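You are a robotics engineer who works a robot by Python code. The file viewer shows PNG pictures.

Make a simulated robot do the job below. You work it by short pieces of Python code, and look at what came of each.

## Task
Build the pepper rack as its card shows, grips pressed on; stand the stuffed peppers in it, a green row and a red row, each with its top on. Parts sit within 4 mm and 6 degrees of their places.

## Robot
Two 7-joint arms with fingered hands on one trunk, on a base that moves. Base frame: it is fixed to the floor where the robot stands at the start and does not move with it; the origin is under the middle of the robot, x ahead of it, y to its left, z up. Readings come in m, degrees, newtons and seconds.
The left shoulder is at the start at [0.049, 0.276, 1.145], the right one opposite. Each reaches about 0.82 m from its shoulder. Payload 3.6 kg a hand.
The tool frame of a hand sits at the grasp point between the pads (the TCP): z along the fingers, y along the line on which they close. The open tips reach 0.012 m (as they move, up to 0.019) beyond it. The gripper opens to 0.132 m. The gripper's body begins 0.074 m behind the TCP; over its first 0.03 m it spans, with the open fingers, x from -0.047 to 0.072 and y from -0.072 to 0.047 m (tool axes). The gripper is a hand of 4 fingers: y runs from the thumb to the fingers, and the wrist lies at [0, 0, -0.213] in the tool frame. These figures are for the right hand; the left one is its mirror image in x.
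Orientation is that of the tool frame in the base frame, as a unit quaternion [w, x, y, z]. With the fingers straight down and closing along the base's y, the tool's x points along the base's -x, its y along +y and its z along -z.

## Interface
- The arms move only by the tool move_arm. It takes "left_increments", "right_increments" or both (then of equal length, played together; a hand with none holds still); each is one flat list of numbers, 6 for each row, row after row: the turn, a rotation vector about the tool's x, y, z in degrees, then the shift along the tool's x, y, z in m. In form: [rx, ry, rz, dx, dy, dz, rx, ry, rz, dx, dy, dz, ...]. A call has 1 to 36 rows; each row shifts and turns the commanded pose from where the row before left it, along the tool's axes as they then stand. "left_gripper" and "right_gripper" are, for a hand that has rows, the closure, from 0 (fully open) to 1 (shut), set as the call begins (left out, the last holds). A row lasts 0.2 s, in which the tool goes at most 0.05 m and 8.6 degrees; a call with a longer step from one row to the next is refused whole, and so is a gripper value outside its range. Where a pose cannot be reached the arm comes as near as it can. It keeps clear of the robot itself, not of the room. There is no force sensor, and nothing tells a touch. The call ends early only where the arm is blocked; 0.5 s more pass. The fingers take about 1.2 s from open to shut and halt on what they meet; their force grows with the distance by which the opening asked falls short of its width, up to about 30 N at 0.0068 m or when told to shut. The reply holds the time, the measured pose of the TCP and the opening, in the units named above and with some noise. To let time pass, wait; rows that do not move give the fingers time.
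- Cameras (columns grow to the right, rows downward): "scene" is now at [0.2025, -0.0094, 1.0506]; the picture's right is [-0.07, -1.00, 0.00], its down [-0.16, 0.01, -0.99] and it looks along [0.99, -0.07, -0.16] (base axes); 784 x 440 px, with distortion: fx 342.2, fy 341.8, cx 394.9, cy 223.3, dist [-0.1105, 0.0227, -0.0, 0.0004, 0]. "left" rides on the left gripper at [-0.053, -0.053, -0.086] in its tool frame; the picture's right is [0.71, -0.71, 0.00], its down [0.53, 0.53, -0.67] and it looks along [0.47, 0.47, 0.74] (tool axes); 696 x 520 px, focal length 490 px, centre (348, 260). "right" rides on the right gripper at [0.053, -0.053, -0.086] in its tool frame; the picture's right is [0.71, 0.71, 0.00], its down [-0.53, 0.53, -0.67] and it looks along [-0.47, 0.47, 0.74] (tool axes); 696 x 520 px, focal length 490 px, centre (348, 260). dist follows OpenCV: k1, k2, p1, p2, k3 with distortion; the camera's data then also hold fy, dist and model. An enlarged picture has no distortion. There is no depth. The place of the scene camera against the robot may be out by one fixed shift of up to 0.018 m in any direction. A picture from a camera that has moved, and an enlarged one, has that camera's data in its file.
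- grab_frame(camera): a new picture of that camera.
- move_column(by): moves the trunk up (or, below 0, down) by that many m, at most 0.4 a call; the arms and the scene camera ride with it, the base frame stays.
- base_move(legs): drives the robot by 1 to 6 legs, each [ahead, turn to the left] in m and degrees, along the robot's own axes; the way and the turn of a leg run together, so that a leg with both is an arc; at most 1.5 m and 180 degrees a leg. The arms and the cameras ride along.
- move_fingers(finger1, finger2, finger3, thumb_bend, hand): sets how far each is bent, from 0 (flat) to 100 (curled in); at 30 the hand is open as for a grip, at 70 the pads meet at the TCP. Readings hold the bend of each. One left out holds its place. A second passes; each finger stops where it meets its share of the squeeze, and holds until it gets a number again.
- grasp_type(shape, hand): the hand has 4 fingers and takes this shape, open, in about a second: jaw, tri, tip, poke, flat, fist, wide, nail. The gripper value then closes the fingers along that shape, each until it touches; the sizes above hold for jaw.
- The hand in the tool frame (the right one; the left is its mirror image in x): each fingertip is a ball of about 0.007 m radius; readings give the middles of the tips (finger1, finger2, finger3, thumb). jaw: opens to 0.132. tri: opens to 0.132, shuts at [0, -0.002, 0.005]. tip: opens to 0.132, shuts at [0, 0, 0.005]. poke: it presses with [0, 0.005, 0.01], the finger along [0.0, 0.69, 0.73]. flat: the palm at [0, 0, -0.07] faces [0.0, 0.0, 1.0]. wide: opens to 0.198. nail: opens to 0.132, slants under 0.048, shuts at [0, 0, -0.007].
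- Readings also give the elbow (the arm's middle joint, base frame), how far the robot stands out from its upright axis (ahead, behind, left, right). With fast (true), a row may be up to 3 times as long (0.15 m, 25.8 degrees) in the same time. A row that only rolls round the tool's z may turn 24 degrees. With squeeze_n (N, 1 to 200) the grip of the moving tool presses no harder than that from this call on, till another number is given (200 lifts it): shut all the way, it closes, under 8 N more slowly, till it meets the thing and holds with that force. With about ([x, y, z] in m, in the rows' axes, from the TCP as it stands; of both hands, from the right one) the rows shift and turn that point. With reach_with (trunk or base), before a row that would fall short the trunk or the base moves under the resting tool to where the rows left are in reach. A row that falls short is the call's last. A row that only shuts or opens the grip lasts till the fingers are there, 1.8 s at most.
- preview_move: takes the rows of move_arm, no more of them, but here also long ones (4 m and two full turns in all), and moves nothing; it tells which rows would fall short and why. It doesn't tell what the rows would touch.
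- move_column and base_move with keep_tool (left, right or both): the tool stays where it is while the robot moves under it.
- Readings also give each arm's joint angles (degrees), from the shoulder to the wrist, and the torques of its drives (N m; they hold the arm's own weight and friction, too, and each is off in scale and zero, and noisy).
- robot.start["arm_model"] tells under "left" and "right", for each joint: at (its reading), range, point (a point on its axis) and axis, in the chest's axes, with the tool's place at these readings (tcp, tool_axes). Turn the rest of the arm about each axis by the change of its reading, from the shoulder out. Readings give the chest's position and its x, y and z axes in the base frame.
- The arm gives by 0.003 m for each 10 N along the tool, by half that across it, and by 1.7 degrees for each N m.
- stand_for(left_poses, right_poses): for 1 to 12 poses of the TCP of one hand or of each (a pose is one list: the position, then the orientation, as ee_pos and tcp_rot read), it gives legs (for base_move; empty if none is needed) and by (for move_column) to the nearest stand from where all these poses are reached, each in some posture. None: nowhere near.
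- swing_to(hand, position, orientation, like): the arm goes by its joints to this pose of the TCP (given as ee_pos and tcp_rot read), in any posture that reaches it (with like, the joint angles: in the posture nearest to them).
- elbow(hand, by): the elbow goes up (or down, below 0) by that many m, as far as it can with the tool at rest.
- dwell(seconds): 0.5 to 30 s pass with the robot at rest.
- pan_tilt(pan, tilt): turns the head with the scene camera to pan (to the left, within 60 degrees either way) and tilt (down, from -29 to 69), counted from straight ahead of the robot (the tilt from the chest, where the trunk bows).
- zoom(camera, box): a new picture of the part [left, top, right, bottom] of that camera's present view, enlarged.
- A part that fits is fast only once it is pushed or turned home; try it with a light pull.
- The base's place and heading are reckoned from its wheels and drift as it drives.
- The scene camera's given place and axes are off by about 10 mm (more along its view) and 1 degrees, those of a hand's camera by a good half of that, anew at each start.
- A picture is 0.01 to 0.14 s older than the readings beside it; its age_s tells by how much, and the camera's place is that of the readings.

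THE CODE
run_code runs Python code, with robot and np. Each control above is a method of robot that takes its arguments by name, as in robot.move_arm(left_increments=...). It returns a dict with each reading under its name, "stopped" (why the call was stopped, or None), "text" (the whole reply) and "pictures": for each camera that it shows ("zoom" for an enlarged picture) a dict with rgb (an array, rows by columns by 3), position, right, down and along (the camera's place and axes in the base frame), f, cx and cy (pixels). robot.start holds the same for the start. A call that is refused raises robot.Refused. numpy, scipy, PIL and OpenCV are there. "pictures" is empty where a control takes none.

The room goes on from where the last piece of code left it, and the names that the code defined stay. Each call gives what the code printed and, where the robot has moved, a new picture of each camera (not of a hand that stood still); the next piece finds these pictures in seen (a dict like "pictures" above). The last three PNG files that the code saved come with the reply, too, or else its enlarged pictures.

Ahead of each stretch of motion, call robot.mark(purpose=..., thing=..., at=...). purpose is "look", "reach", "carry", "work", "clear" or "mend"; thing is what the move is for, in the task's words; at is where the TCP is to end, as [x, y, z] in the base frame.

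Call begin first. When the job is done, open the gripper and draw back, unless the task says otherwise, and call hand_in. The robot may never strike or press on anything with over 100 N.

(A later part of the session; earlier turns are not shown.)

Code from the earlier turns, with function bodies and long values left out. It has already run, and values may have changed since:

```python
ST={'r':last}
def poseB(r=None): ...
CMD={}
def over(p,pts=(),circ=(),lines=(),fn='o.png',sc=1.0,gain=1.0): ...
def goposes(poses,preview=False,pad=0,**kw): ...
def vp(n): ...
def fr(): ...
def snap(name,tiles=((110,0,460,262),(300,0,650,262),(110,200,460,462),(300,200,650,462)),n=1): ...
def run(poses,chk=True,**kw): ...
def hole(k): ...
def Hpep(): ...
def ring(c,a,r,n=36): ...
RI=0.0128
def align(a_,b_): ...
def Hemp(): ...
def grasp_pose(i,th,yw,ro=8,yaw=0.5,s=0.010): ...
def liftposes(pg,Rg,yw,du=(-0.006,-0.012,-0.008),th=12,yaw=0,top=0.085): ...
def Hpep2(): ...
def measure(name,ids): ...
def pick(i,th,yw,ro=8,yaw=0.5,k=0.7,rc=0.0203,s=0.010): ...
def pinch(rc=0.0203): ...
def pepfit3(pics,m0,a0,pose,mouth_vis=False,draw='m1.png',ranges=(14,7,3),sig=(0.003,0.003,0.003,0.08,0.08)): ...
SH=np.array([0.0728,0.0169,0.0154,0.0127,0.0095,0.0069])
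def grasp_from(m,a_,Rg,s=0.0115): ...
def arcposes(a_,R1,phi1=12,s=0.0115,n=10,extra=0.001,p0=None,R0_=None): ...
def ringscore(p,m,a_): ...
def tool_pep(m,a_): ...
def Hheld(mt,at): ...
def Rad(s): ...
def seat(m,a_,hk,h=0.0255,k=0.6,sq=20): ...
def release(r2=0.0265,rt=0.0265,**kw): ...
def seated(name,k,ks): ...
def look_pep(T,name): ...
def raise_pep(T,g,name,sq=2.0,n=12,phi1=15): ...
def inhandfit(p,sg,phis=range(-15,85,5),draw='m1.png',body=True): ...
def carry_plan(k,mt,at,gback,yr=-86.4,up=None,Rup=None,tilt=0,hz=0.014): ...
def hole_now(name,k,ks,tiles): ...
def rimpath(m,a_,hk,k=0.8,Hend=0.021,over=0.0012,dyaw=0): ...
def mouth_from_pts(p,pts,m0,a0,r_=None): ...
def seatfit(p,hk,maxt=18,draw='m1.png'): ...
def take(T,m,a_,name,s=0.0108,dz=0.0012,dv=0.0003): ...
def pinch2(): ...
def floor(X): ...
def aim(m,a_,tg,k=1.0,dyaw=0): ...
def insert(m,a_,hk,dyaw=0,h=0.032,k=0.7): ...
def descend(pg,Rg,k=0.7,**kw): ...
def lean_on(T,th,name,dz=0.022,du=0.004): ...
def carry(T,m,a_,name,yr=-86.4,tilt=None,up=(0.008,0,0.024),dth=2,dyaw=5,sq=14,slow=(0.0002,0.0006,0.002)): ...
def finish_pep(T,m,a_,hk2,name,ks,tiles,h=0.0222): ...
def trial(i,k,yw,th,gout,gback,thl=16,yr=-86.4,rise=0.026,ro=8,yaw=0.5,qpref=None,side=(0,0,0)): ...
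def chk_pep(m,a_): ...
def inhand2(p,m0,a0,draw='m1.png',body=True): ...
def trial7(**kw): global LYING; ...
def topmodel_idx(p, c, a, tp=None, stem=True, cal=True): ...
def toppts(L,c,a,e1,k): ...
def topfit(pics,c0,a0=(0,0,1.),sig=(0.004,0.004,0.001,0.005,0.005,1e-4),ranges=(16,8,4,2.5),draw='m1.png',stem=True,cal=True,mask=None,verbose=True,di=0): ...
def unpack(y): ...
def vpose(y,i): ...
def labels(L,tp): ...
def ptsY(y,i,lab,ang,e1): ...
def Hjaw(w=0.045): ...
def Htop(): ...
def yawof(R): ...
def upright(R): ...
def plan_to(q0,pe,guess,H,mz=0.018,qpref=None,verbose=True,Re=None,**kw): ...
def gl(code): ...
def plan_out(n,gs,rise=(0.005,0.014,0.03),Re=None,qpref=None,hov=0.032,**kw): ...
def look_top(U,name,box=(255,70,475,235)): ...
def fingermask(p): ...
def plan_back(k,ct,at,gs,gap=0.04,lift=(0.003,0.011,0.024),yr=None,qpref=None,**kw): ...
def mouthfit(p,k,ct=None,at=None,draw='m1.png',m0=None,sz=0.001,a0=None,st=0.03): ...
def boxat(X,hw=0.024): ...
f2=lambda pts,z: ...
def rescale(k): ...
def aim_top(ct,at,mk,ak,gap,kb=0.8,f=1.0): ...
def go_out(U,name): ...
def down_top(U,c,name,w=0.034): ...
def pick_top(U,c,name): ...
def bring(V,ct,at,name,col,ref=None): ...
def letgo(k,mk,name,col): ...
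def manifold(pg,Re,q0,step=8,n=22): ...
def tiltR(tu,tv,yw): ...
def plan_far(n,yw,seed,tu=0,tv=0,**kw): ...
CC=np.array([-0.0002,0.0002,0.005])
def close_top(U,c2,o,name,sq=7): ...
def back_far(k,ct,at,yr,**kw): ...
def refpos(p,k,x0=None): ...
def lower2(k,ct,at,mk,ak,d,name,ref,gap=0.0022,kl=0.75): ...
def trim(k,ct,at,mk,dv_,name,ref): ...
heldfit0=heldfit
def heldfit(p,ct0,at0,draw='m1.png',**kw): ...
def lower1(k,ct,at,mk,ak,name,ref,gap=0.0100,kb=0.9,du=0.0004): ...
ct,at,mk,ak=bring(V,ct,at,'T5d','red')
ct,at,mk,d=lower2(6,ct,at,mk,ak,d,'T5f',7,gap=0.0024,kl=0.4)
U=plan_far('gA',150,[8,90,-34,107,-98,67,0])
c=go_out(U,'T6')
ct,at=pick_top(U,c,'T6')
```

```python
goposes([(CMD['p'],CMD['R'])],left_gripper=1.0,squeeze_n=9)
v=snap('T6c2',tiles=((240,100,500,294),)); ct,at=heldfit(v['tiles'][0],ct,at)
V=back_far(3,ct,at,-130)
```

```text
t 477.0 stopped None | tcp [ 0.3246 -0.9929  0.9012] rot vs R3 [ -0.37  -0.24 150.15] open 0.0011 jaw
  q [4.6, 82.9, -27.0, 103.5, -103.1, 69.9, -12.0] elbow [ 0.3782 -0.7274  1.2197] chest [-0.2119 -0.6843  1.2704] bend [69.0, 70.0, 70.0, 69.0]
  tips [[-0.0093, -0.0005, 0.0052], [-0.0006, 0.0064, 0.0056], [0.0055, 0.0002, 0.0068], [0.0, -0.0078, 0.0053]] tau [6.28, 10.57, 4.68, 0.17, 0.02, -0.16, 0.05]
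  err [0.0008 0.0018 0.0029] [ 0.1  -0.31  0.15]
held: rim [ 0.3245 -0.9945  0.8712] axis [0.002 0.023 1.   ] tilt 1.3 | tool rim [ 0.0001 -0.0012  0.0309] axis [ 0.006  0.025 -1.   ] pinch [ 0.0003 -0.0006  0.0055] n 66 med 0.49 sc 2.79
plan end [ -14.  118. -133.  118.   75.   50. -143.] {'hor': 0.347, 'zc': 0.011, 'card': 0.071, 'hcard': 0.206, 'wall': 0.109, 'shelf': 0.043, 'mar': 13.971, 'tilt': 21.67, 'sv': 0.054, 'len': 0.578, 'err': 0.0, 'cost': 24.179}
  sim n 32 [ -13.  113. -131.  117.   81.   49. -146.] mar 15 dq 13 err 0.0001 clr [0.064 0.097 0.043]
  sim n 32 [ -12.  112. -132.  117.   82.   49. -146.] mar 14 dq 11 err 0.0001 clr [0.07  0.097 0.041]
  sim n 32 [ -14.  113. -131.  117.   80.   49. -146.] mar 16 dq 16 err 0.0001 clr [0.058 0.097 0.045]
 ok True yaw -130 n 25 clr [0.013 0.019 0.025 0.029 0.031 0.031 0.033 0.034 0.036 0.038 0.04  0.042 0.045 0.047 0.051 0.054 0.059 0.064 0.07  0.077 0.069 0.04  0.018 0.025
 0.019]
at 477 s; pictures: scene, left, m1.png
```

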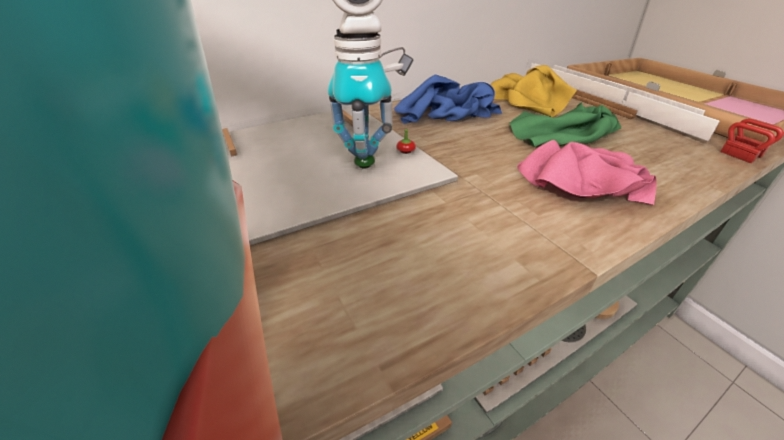

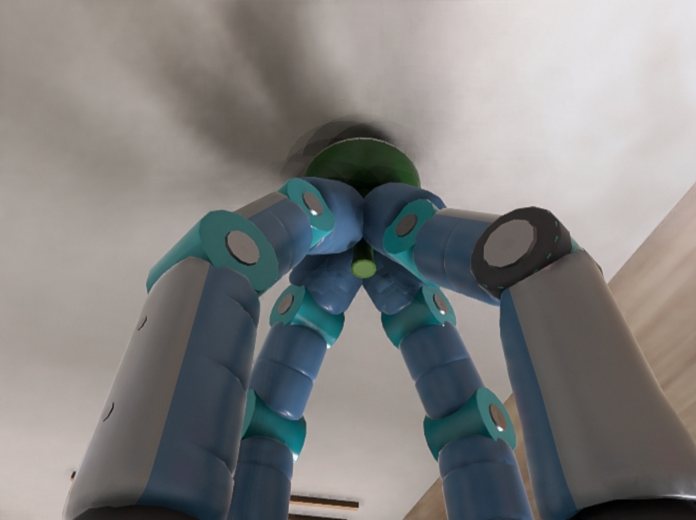

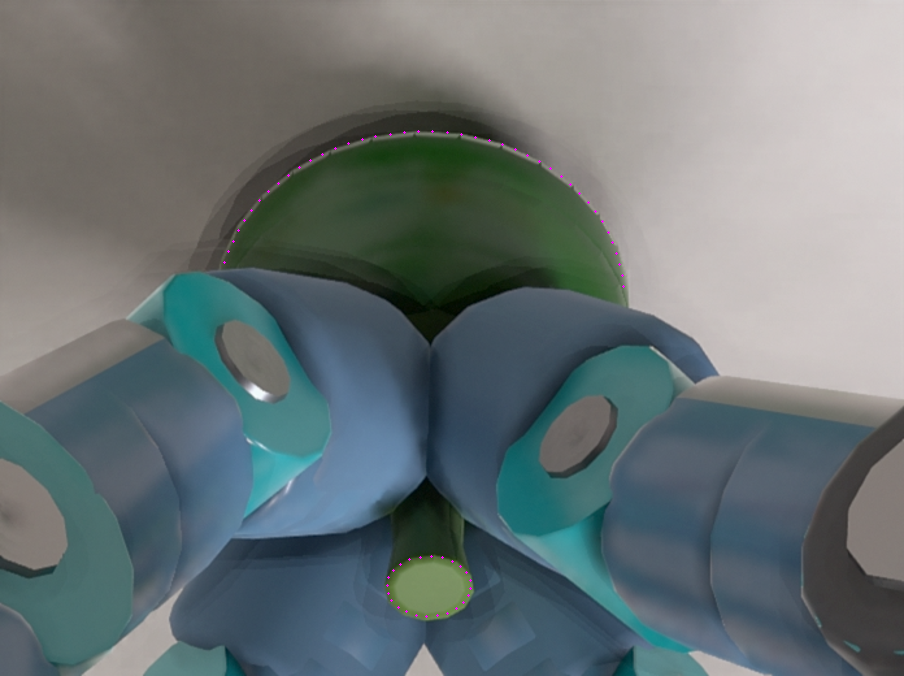

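```python
def heldfit(p,ct0,at0,draw='m1.png',**kw):
    tp=np.array(ST['r']['left_fingertips']); fs=(tp[0,0]+tp[2,0]+tp[1,1]+tp[3,1])/2
    ct,at=heldfit0(p,ct0,at0,draw=None,verbose=False); pin=ct+at*(ct[2]-0.0055)/abs(at[2]); dz=0.5*(0.0002+0.7*fs-pin[0]-pin[1])/0.93
    return heldfit0(p,ct+np.array([0.47,0.47,1])*dz,at,draw=draw,spread=0.4)
ct,at=heldfit(v['tiles'][0],ct-np.array([0.47,0.47,1])*0.0019,at,draw=None)
V=back_far(3,ct,at,-130); V['ps']=[(CMD['p']+[0,0,0.0005],CMD['R'])]+V['ps']
ct,at,mk,ak=bring(V,ct,at,'T6d','green')
assert np.hypot(*(mk-hole(3))[:2])<0.004
ct,at,mk,d=lower1(3,ct,at,mk,ak,'T6e',2,du=0)
```

```text
held: rim [ 0.3247 -0.9951  0.8728] axis [0.008 0.    1.   ] tilt 0.5 | tool rim [-0.0003 -0.0016  0.0293] axis [-0.011  0.009 -1.   ] pinch [-0.0006 -0.0014  0.0055] n 65 med 0.37 sc 3.4
plan end [ -14.  118. -133.  120.   77.   50. -146.] {'hor': 0.346, 'zc': 0.011, 'card': 0.071, 'hcard': 0.207, 'wall': 0.109, 'shelf': 0.043, 'mar': 13.998, 'tilt': 21.974, 'sv': 0.054, 'len': 0.578, 'err': 0.0, 'cost': 24.436}
  sim n 33 [ -14.  112. -131.  118.   84.   49. -149.] mar 15 dq 12 err 0.0001 clr [0.064 0.098 0.044]
  sim n 33 [ -12.  112. -132.  118.   85.   49. -149.] mar 14 dq 11 err 0.0001 clr [0.07  0.098 0.041]
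  sim n 33 [ -15.  113. -131.  118.   83.   49. -149.] mar 16 dq 16 err 0.0001 clr [0.058 0.098 0.045]
 ok True yaw -130 n 26 clr [0.013 0.019 0.024 0.028 0.031 0.031 0.032 0.033 0.035 0.037 0.039 0.041 0.043 0.046 0.048 0.052 0.056 0.06  0.066 0.072 0.079 0.066 0.038 0.018
 0.024 0.018]
t 483.5 stopped None | tcp [ 0.322  -0.4391  1.0231] rot vs R3 [   0.45    0.79 -129.8 ] open 0.0017 jaw
  q [-21.2, 117.1, -129.1, 119.1, 77.3, 53.7, -145.4] elbow [ 0.3564 -0.6774  1.3994] chest [-0.2115 -0.6843  1.2705] bend [70.0, 70.0, 70.0, 69.0]
  tips [[-0.0076, 0.001, 0.005], [-0.0006, 0.0064, 0.0056], [0.0055, 0.0002, 0.0068], [0.0, -0.0078, 0.0053]] tau [-3.84, 9.7, -4.34, -1.23, 0.11, -0.18, 0.04]
  err [-0.0023  0.0048  0.0042] [-0.05 -0.05  0.19]
held: rim [ 0.3237 -0.4393  0.9934] axis [-0.04   0.003  0.999] tilt 2.3 | tool rim [-0.0006 -0.0017  0.0291] axis [ 0.013  0.04  -0.999] pinch [-0.0002 -0.0008  0.0055] n 67 med 0.4 sc 3.35
mouth 3 [ 0.3247 -0.445   0.9549] vs [-0.001  -0.0007  0.0197] axis [-0.007  0.    -1.   ] tilt 0.4 n 78 med 0.18 sd [0.0002 0.0001 0.0004 0.0136 0.0095]
t 485.0 stopped None | tcp [ 0.326  -0.4487  0.9926] rot vs R3 [  -1.92    2.13 -129.79] open 0.0017 jaw
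  q [-19.1, 115.1, -125.6, 117.6, 77.5, 48.7, -142.9] elbow [ 0.3627 -0.6762  1.387 ] chest [-0.2117 -0.6842  1.2705] bend [70.0, 70.0, 70.0, 69.0]
  tips [[-0.0076, 0.001, 0.005], [-0.0006, 0.0064, 0.0056], [0.0055, 0.0002, 0.0068], [0.0, -0.0078, 0.0053]] tau [-3.45, 9.8, -4.14, -1.06, 0.13, -0.09, 0.05]
  err [-0.0003  0.0005  0.0018] [-0.04 -0.37  0.21]
held: rim [ 0.3272 -0.4494  0.9634] axis [-0.007  0.004  1.   ] tilt 0.5 | tool rim [-0.0006 -0.0021  0.0294] axis [ 0.013  0.046 -0.999] pinch [-0.0003 -0.001   0.0055] n 63 med 0.32 sc 3.35
frame shift [ 0.0013 -0.0008  0.0015]
rim-mouth [ 0.0012 -0.0036  0.007 ]
at 485 s; pictures: scene, left, m1.png, m2.png
```

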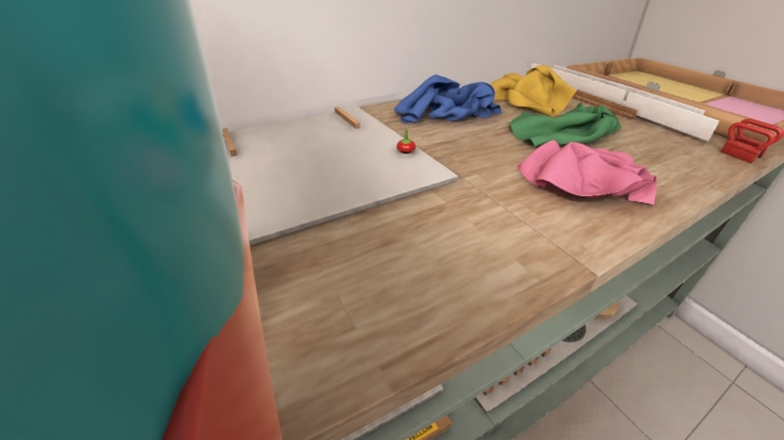

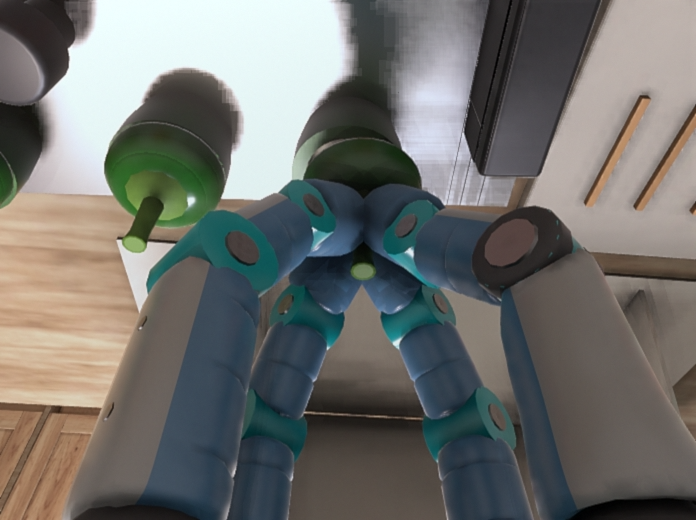

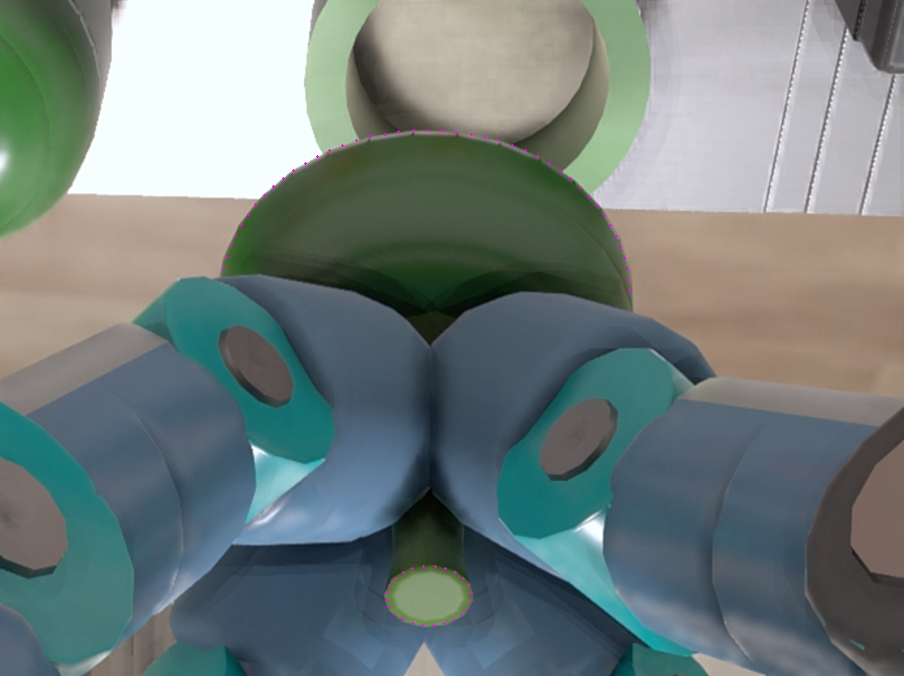

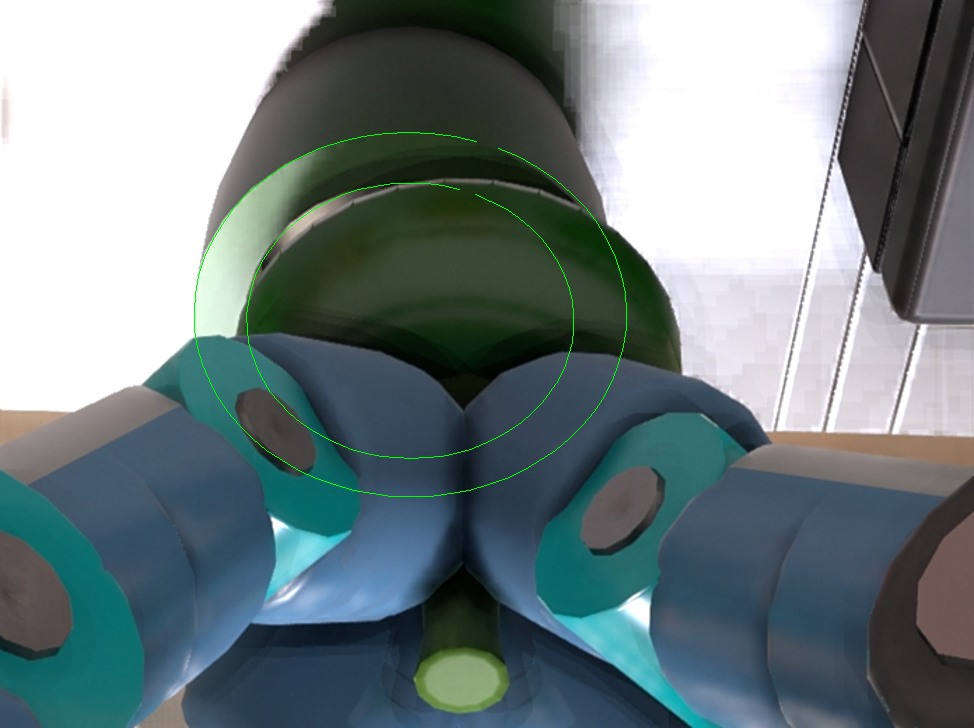

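```python
r0=refpos(fr(),2); lat=np.r_[-0.72*d[:2],0]; p0=CMD['p'].copy(); dz=0.0028-d[2]-0.0004
run([(p0+0.6*lat+[0,0,0.0003],CMD['R']),(p0+lat,CMD['R']),(p0+lat+[0,0,0.4*dz],CMD['R']),(p0+lat+[0,0,dz],CMD['R'])],squeeze_n=5)
v=snap('T6f',tiles=((240,90,500,284),)); ct,at=heldfit(v['tiles'][0],ct,at); r1=refpos(v['full'],2,r0); mk=mk+(r1-r0); d=CMD['est']+poseB()[1]@ct-mk; print(r1-r0,'rim-mouth',d.round(4))
```

```text
t 486.3 stopped None | tcp [ 0.3249 -0.4453  0.9876] rot vs R3 [  -1.8     1.96 -129.79] open 0.0019 jaw
  q [-19.2, 113.7, -125.8, 116.8, 78.6, 49.2, -143.5] elbow [ 0.3668 -0.6714  1.3788] chest [-0.2116 -0.6841  1.2705] bend [69.0, 69.0, 70.0, 68.0]
  tips [[-0.0093, 0.0, 0.0049], [0.0, 0.0068, 0.0068], [0.007, -0.0002, 0.0061], [0.0, -0.0078, 0.0053]] tau [-3.36, 10.43, -4.0, -1.28, 0.09, -0.16, 0.07]
  err [-0.0006  0.0013  0.0014] [-0.12 -0.51  0.21]
held: rim [ 0.3261 -0.4457  0.9581] axis [-0.013  0.014  1.   ] tilt 1.1 | tool rim [-0.0004 -0.0019  0.0291] axis [ 0.009  0.055 -0.998] pinch [-0.0002 -0.0006  0.0055] n 64 med 0.28 sc 3.45
[-0.0012  0.0001 -0.0002] rim-mouth [ 0.0013 -0.      0.002 ]
at 486 s; pictures: scene, left, m1.png
```

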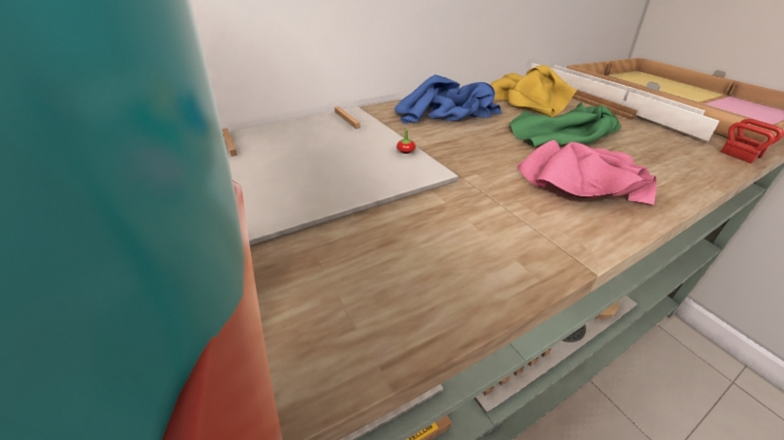

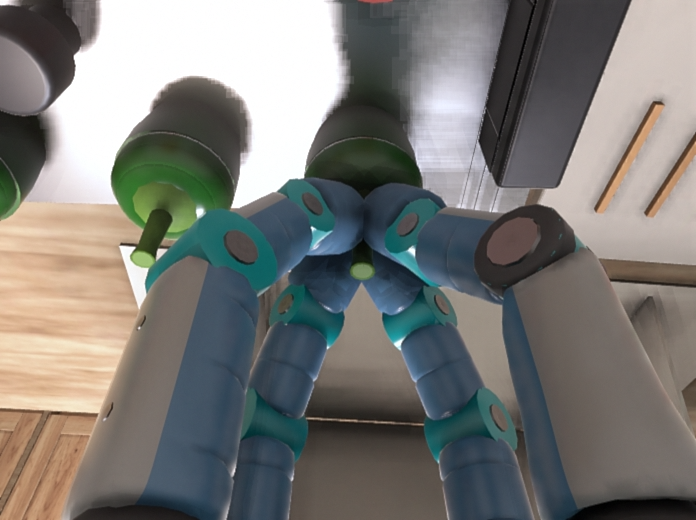

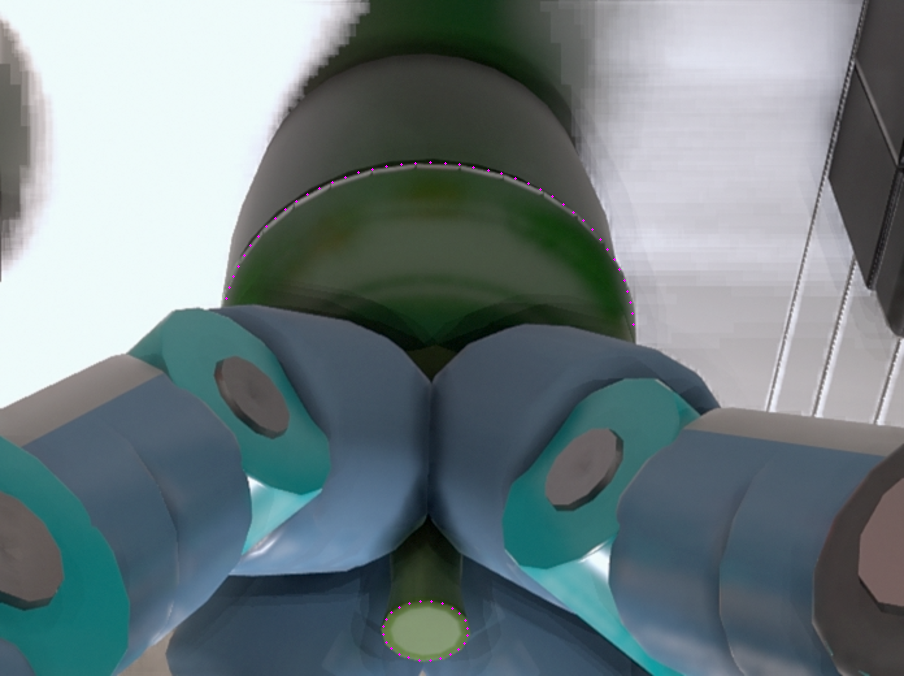

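```python
c4,a4=letgo(3,mk,'T6h','green')
U=plan_far('rA',150,[26,78,-42,88,-98,75,0])
```

```text
t 487.6 stopped None | tcp [ 0.3249 -0.4454  0.9876] rot vs R3 [  -1.8     1.96 -129.79] open 0.0489 jaw
  q [-19.2, 113.7, -125.8, 116.8, 78.6, 49.2, -143.5] elbow [ 0.3668 -0.6714  1.3788] chest [-0.2116 -0.6841  1.2705] bend [55.0, 55.0, 55.0, 55.0]
  tips [[-0.0312, -0.0004, 0.0049], [-0.0003, 0.0322, 0.0047], [0.0313, 0.0001, 0.0049], [0.0005, -0.0323, 0.0042]] tau [-3.76, 10.67, -4.03, -1.13, 0.11, -0.1, 0.06]
  err [-0.0006  0.0012  0.0014] [-0.12 -0.51  0.21]
top [ 0.3252 -0.446   0.9542] axis [-0.009  0.006  1.   ] tilt 0.6 k 1.0 n 111 inl 89 med 0.5
rim-mouth [ 0.0004 -0.0003 -0.002 ]
qe [ 29.  78. -42.  87. -99.  75. -18.]
plan end [ 29.  78. -43.  87. -98.  75. -18.] {'hor': 0.333, 'zc': 0.012, 'card': 0.067, 'hcard': 0.161, 'wall': 0.076, 'shelf': 0.041, 'mar': 21.146, 'tilt': 26.727, 'sv': 0.076, 'len': 0.664, 'err': 0.0, 'cost': 28.535}
  sim n 31 [  28.   74.  -43.   84. -101.   73.  -19.] mar 21 dq 11 err 0.0001 clr [0.059 0.064 0.041]
  sim n 31 [  27.   74.  -43.   83. -102.   73.  -19.] mar 22 dq 11 err 0.0001 clr [0.061 0.064 0.041]
  sim n 31 [  28.   75.  -43.   84. -101.   73.  -19.] mar 18 dq 11 err 0.0001 clr [0.057 0.064 0.04 ]
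 ok True yaw 150.0 n 24 clr [0.016 0.037 0.058 0.076 0.09  0.097 0.088 0.08  0.072 0.066 0.06  0.056 0.054 0.052 0.051 0.052 0.053 0.056 0.059 0.061 0.056 0.021 0.014 0.014]
at 488 s; pictures: scene, left, m1.png
```

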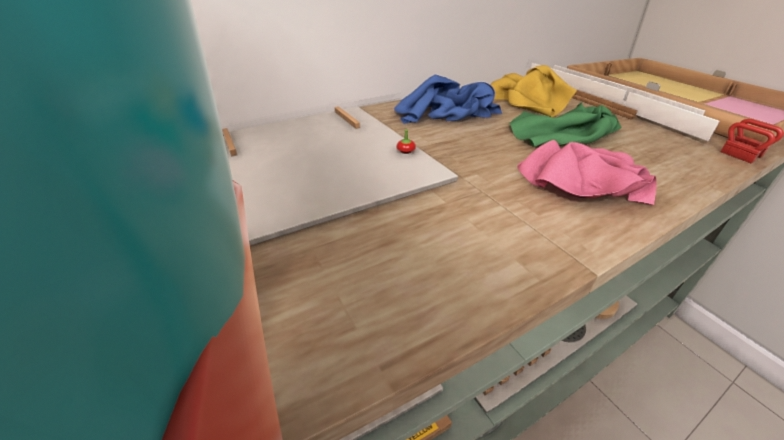

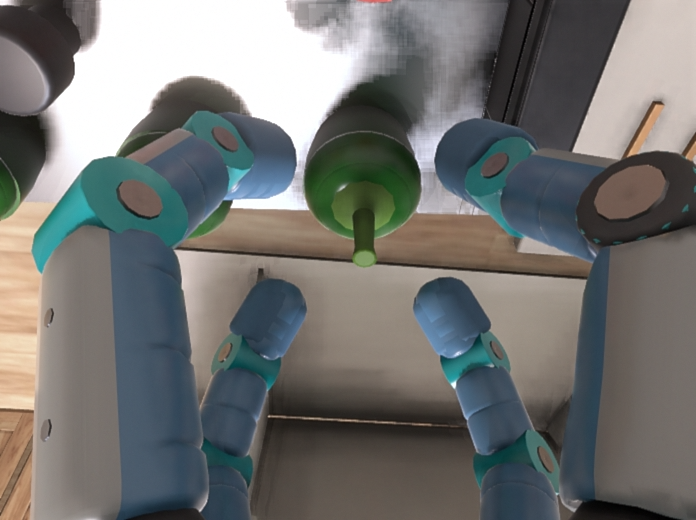

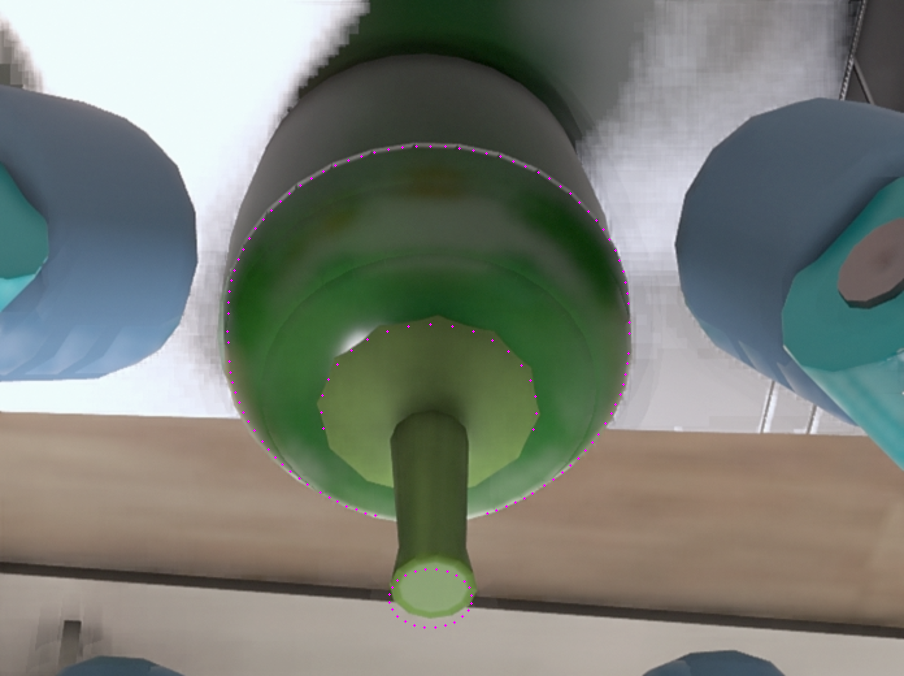

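```python
topfit([vp('T6h')[1]],c4+[0.0005,0,0.001],a0=(0.02,0.0,1),sig=(0.002,0.002,0.003,0.06,0.06,1e-5),ranges=(6,3,2),draw=None)
def close_top(U,c2,o,name,sq=9):
    R=CMD['R']; d=R@((o-CC)*0.6); d=d if np.linalg.norm(d)>0.0009 else d*0
    goposes([(CMD['p']+d,R)],pad=5 if d.any() else 0,left_gripper=1.0,squeeze_n=sq)
    v=snap(name,tiles=((240,100,500,294),)); R=poseB()[1]; at=R.T@np.array([0,0,1.]); hz=(R.T@(c2-CMD['est']))[2]-0.0004
    ct=CC+at*(hz-CC[2])/at[2]; return heldfit0(v['tiles'][0],ct,at)
c=go_out(U,'T7'); ct,at=pick_top(U,c,'T7')
if ct is not None: V=back_far(7,ct,at,-130)
```

```text
top [ 0.3253 -0.446   0.9542] axis [0.023 0.004 1.   ] tilt 1.3 k 1.0 n 129 inl 113 med 0.46
t 493.5 stopped None | tcp [ 0.3365 -1.0769  0.9349] rot vs R3 [  0.15  -0.03 150.15] open 0.0494 jaw
  q [26.2, 77.0, -36.6, 87.9, -99.9, 78.4, -18.3] elbow [ 0.3643 -0.7967  1.215 ] chest [-0.2116 -0.6844  1.2705] bend [55.0, 55.0, 55.0, 55.0]
  tips [[-0.0312, -0.0004, 0.0049], [-0.0003, 0.0322, 0.0047], [0.0307, -0.0006, 0.0059], [0.0005, -0.0323, 0.0042]] tau [9.04, 11.09, 5.59, 0.72, 0.07, -0.21, 0.01]
  err [-0.0005  0.0011  0.0019] [0.05 0.1  0.15]
top [ 0.339  -1.0768  0.8724] axis [-0.001 -0.006  1.   ] tilt 0.3 k 1.0 n 136 inl 125 med 0.41
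use [ 0.339  -1.0769  0.8726]
t 494.7 stopped None | tcp [ 0.3398 -1.0767  0.9026] rot vs R3 [  0.03   0.15 150.03] open 0.035 jaw
  q [25.2, 74.0, -38.2, 84.5, -102.1, 75.3, -19.9] elbow [ 0.359  -0.7988  1.1953] chest [-0.2117 -0.6847  1.2705] bend [60.0, 60.0, 60.0, 59.0]
  tips [[-0.0226, -0.0002, 0.0045], [-0.0004, 0.0231, 0.0048], [0.0233, -0.0003, 0.0042], [-0.0003, -0.0232, 0.0053]] tau [9.8, 10.42, 5.4, 0.73, 0.1, -0.14, 0.07]
  err [0.0013 0.0013 0.0028] [-0.1   0.05  0.03]
top [ 0.3389 -1.0771  0.8732] axis [ 0.003 -0.011  1.   ] tilt 0.7 k 1.0 n 105 inl 98 med 0.35
stem in tool [0.001  0.0001 0.0063]
t 496.4 stopped None | tcp [ 0.3386 -1.0749  0.9016] rot vs R3 [  0.03   0.15 150.03] open 0.003 jaw
  q [25.0, 74.1, -38.2, 84.8, -102.2, 75.2, -19.7] elbow [ 0.3635 -0.797   1.1942] chest [-0.2117 -0.6846  1.2705] bend [69.0, 70.0, 70.0, 69.0]
  tips [[-0.0074, -0.0004, 0.005], [-0.0001, 0.0065, 0.0054], [0.0059, 0.0, 0.005], [0.0002, -0.0084, 0.005]] tau [9.34, 10.01, 5.19, 0.35, 0.08, -0.13, 0.05]
  err [0.0007 0.0028 0.0026] [-0.1   0.05  0.03]
held: rim [ 0.3386 -1.0768  0.8736] axis [ 0.024 -0.016  1.   ] tilt 1.7 | tool rim [-0.0006 -0.0011  0.0278] axis [-0.029 -0.004 -1.   ] pinch [-0.0012 -0.0012  0.0055] n 65 med 0.15 sc 3.65
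plan end [ -11.  118. -132.  108.   71.   49. -131.] {'hor': 0.459, 'zc': 0.012, 'card': 0.059, 'hcard': 0.266, 'wall': 0.067, 'shelf': 0.048, 'mar': 15.03, 'tilt': 18.546, 'sv': 0.072, 'len': 0.666, 'err': 0.0, 'cost': 26.341}
  sim n 31 [ -11.  112. -130.  107.   76.   48. -134.] mar 17 dq 10 err 0.0001 clr [0.055 0.056 0.049]
  sim n 31 [  -8.  112. -132.  106.   77.   48. -134.] mar 14 dq 10 err 0.0001 clr [0.061 0.056 0.046]
  sim n 31 [ -14.  113. -128.  107.   76.   48. -134.] mar 19 dq 12 err 0.0001 clr [0.049 0.056 0.051]
 ok True yaw -130 n 24 clr [0.014 0.022 0.03  0.038 0.044 0.047 0.05  0.051 0.051 0.051 0.051 0.052 0.053 0.055 0.059 0.064 0.069 0.076 0.082 0.066 0.036 0.02  0.021 0.017]
at 496 s; pictures: scene, left, m2.png, m1.png
```

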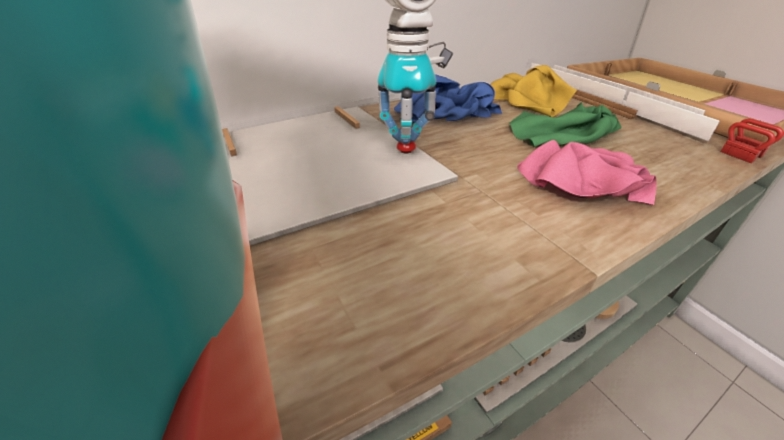

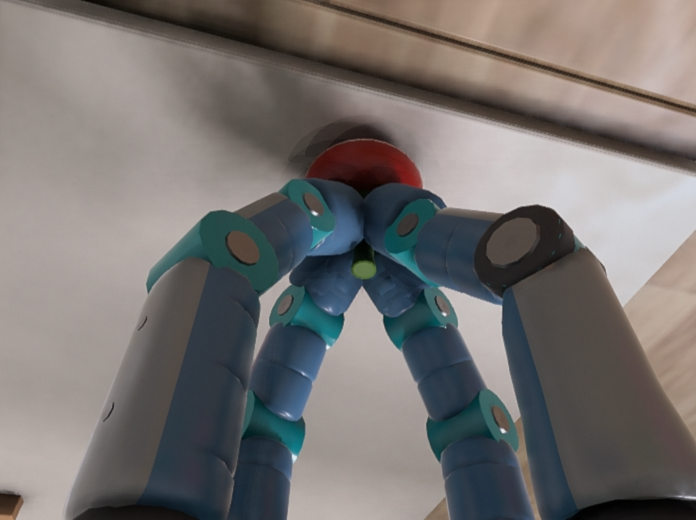

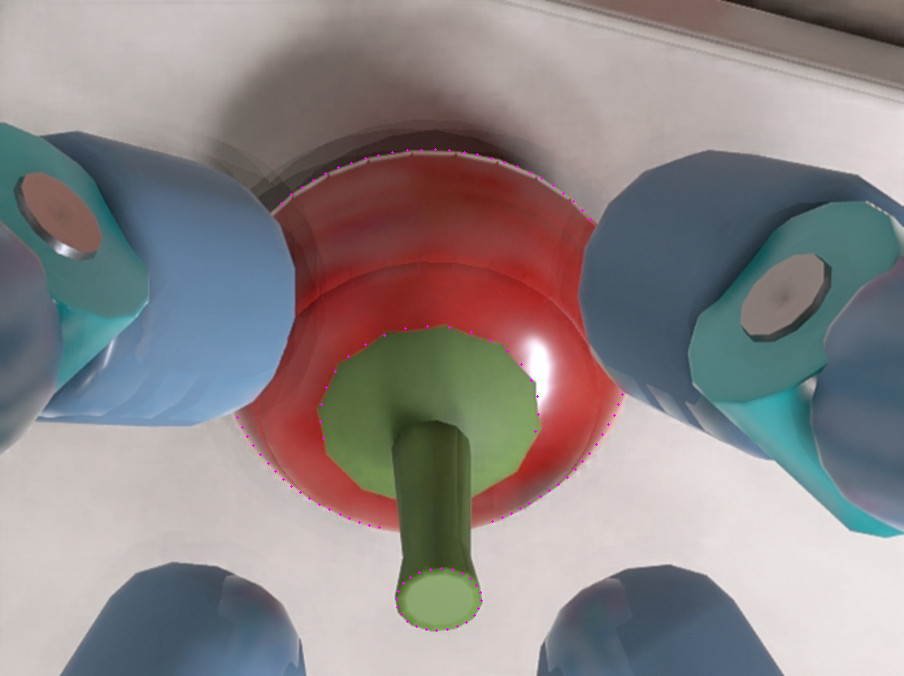

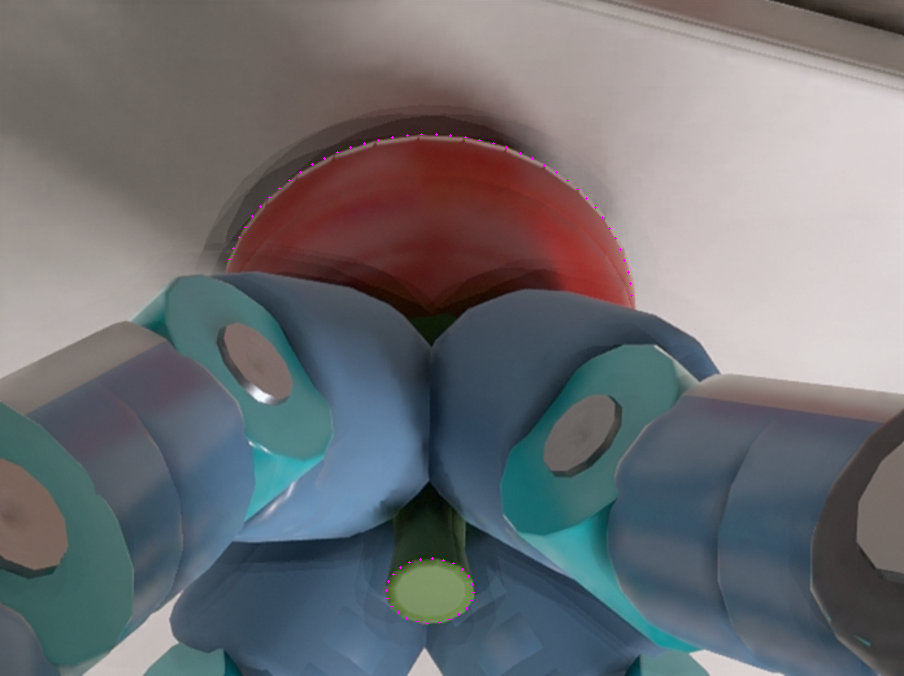

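```python
ct,at,mk,ak=bring(V,ct,at,'T7d','red')
assert np.hypot(*(mk-hole(7))[:2])<0.004
e_=CMD['est']-CMD['p']; kb=0.0; b_=0.35*e_+0.65*np.array([-0.0007,0.0015,0.0015]); print(e_,b_)
ct,at,mk2,d=lower1(7,ct,at,mk-b_,ak,'T7e',6,du=0,kb=0.0,gap=0.0105); mk=mk2+b_; d=d-b_; print('true rim-mouth',d.round(4))
over(vp('T7e')[1],lines=[ring(mk,ak,SH[1],64)[0],ring(mk,ak,RI,64)[0]],fn='m2.png',sc=1.4,gain=1.3)
```

```text
t 502.4 stopped None | tcp [ 0.3888 -0.4386  1.0203] rot vs R3 [   2.3     0.57 -129.63] open 0.0036 jaw
  q [-19.8, 117.3, -125.7, 107.8, 71.4, 52.2, -131.2] elbow [ 0.3557 -0.6814  1.3972] chest [-0.2116 -0.6841  1.2707] bend [70.0, 71.0, 71.0, 68.0]
  tips [[-0.0074, -0.0004, 0.005], [0.0001, 0.0054, 0.0042], [0.0059, 0.0, 0.005], [-0.0001, -0.0087, 0.0049]] tau [-3.21, 11.76, -3.81, -1.85, 0.03, -0.21, 0.1]
  err [-0.0008  0.0018  0.0031] [ 0.03 -0.24  0.35]
held: rim [ 0.3907 -0.4379  0.9912] axis [ 0.022 -0.022  1.   ] tilt 1.8 | tool rim [-0.0004 -0.0011  0.0295] axis [-0.029 -0.038 -0.999] pinch [-0.0011 -0.0021  0.0055] n 68 med 0.39 sc 3.6
mouth 7 [ 0.3901 -0.4408  0.9548] vs [-0.0013 -0.0007  0.0196] axis [ 0.005  0.007 -1.   ] tilt 0.5 n 68 med 0.17 sd [0.0002 0.     0.0004 0.0176 0.0107]
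[-0.0008  0.0023  0.0035] [-0.0007  0.0018  0.0022]
t 503.9 stopped None | tcp [ 0.3879 -0.4398  0.9944] rot vs R3 [   3.18   -0.92 -129.62] open 0.0031 jaw
  q [-18.5, 114.0, -125.4, 108.2, 77.4, 51.2, -135.8] elbow [ 0.3644 -0.6715  1.3832] chest [-0.2116 -0.684   1.2707] bend [70.0, 70.0, 71.0, 68.0]
  tips [[-0.0074, -0.0004, 0.005], [0.0001, 0.0054, 0.0042], [0.0059, 0.0, 0.005], [-0.0001, -0.0087, 0.0049]] tau [-3.73, 10.89, -4.22, -1.87, 0.15, -0.08, 0.05]
  err [-0.0003  0.0025  0.0018] [0.31 0.03 0.34]
held: rim [ 0.3911 -0.44    0.9656] axis [-0.007 -0.004  1.   ] tilt 0.5 | tool rim [-0.001  -0.0019  0.0296] axis [-0.027 -0.027 -0.999] pinch [-0.0016 -0.0025  0.0055] n 66 med 0.17 sc 3.54
frame shift [0.0022 0.0005 0.0002]
rim-mouth [-0.0019  0.0021  0.0128]
true rim-mouth [-0.0012  0.0003  0.0106]
at 504 s; pictures: scene, left, m1.png, m2.png
```

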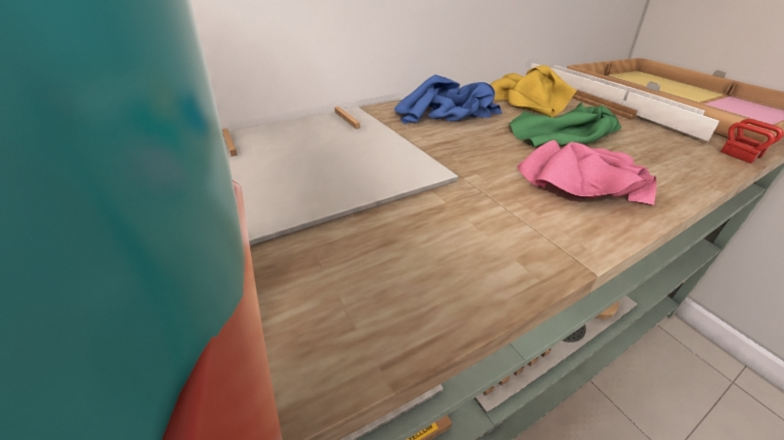

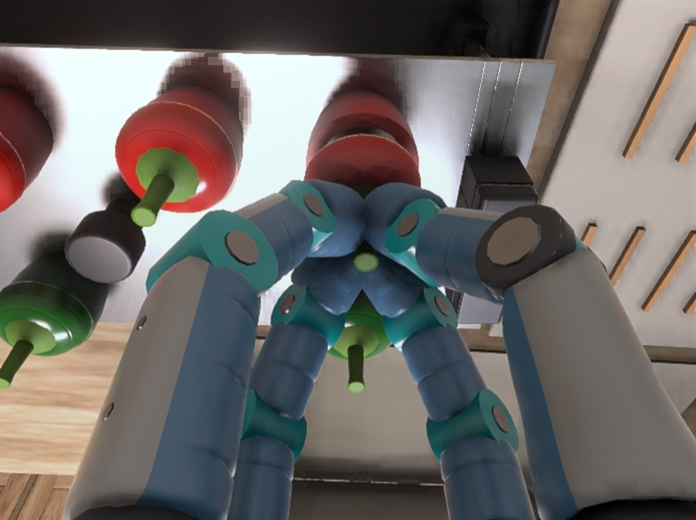

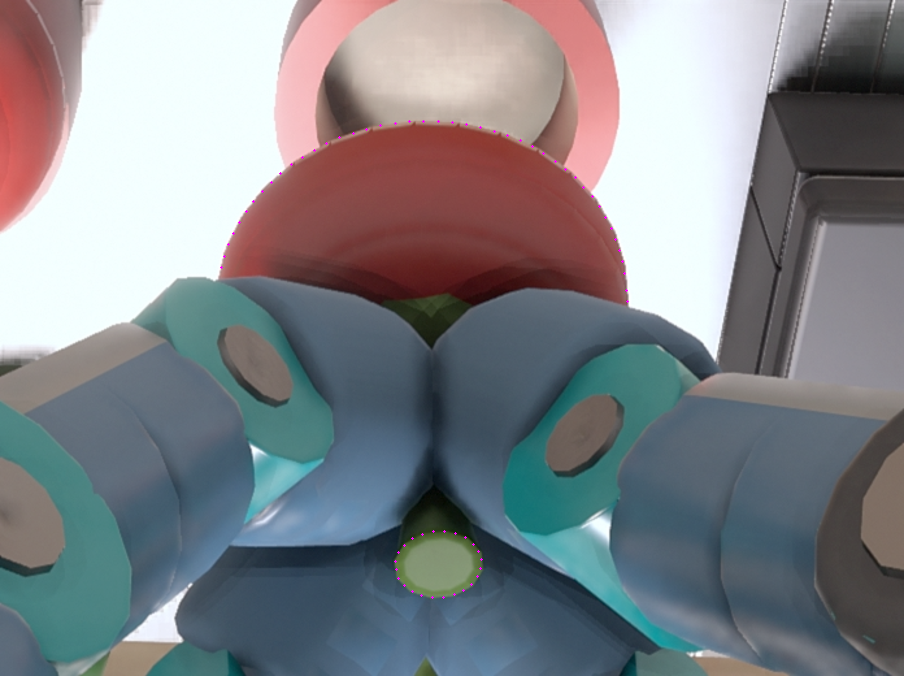

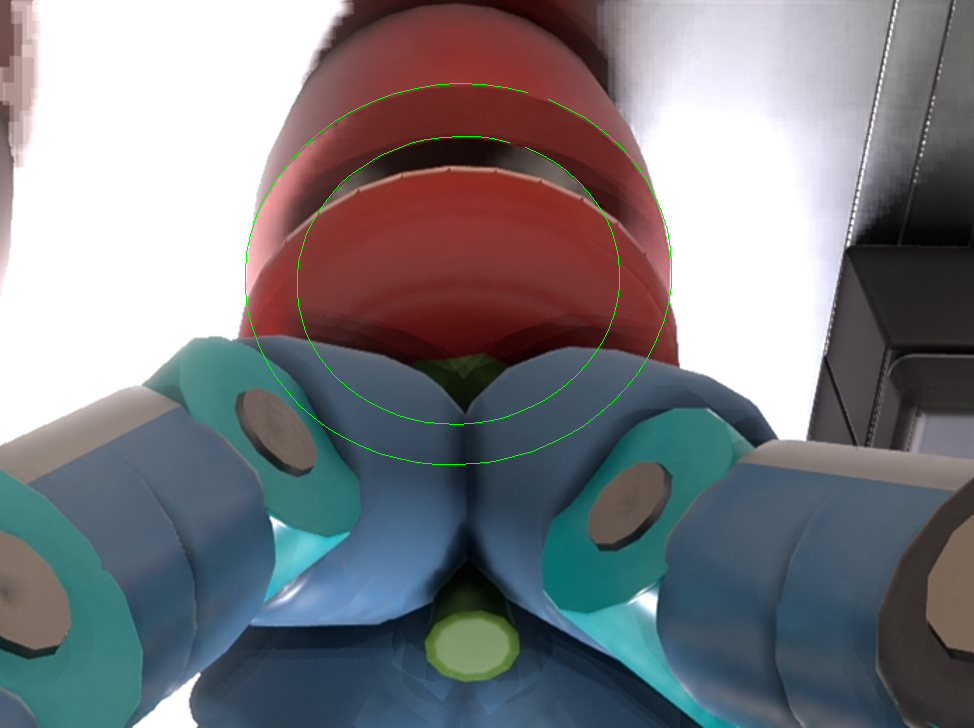

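```python
ct,at,mk,d=lower2(7,ct,at,mk,ak,d,'T7f',6,gap=0.0034,kl=1.0)
```

```text
t 505.0 stopped None | tcp [ 0.3883 -0.4408  0.9881] rot vs R3 [   3.32   -0.95 -129.62] open 0.0029 jaw
  q [-18.1, 113.1, -124.9, 107.8, 78.3, 50.5, -136.0] elbow [ 0.3661 -0.6694  1.3791] chest [-0.2116 -0.6841  1.2707] bend [69.0, 70.0, 70.0, 69.0]
  tips [[-0.0074, -0.0004, 0.005], [-0.0005, 0.0052, 0.0053], [0.0071, 0.0004, 0.0048], [-0.0001, -0.0087, 0.0049]] tau [-3.48, 11.4, -4.15, -1.29, 0.14, -0.09, 0.03]
  err [-0.001   0.0018  0.0028] [ 0.33 -0.08  0.34]
held: rim [ 0.3909 -0.4417  0.9572] axis [-0.04  -0.012  0.999] tilt 2.4 | tool rim [-0.0006 -0.0015  0.0311] axis [-0.002 -0.009 -1.   ] pinch [-0.0007 -0.0017  0.0055] n 69 med 0.26 sc 3.89
frame shift [-0.0029  0.0002 -0.0016]
rim-mouth [ 0.0015 -0.0016  0.0038]
at 505 s; pictures: scene, left, m1.png
```

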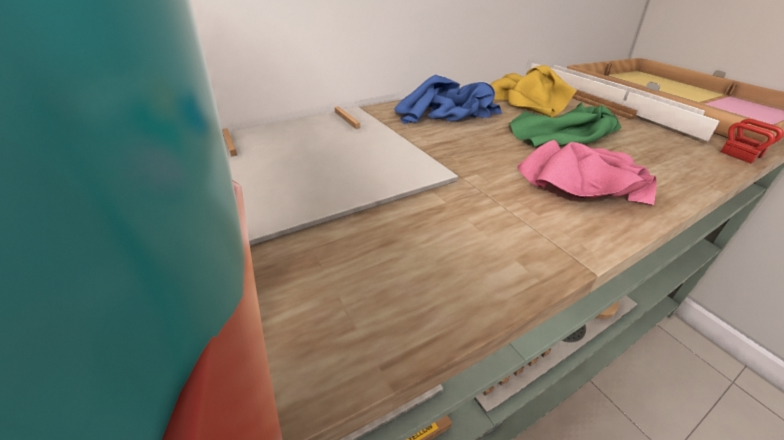

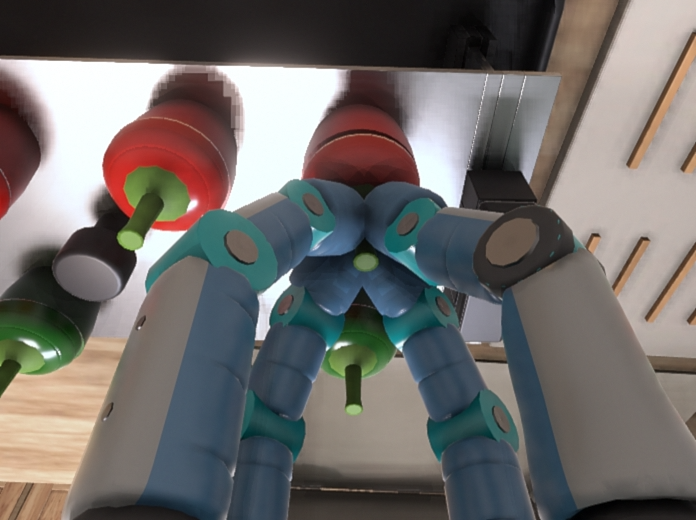

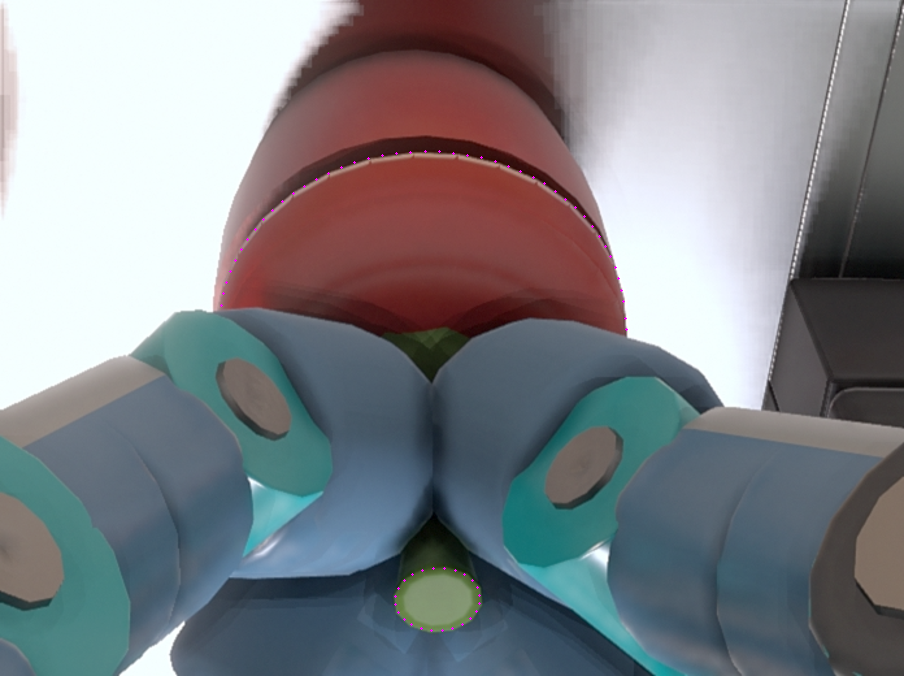

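```python
c4,a4=letgo(7,hole(7)+[-0.001,-0.0007,0.0197],'T7h','red')
```

```text
t 506.4 stopped None | tcp [ 0.3883 -0.4408  0.9884] rot vs R3 [   3.32   -0.95 -129.62] open 0.051 jaw
  q [-18.2, 113.1, -125.0, 107.8, 78.3, 50.5, -136.0] elbow [ 0.3661 -0.6694  1.3791] chest [-0.2116 -0.6841  1.2707] bend [55.0, 55.0, 55.0, 54.0]
  tips [[-0.0307, 0.0004, 0.0054], [-0.0002, 0.0315, 0.0052], [0.0316, 0.0004, 0.0058], [0.0, -0.0316, 0.0056]] tau [-3.96, 11.46, -4.07, -1.8, 0.15, -0.14, 0.07]
  err [-0.001   0.0018  0.0031] [ 0.33 -0.08  0.34]
top [ 0.3901 -0.4417  0.956 ] axis [-0.004 -0.007  1.   ] tilt 0.5 k 1.0 n 128 inl 113 med 0.47
rim-mouth [-0.0003 -0.0008  0.0011]
at 506 s; pictures: scene, left, m1.png
```

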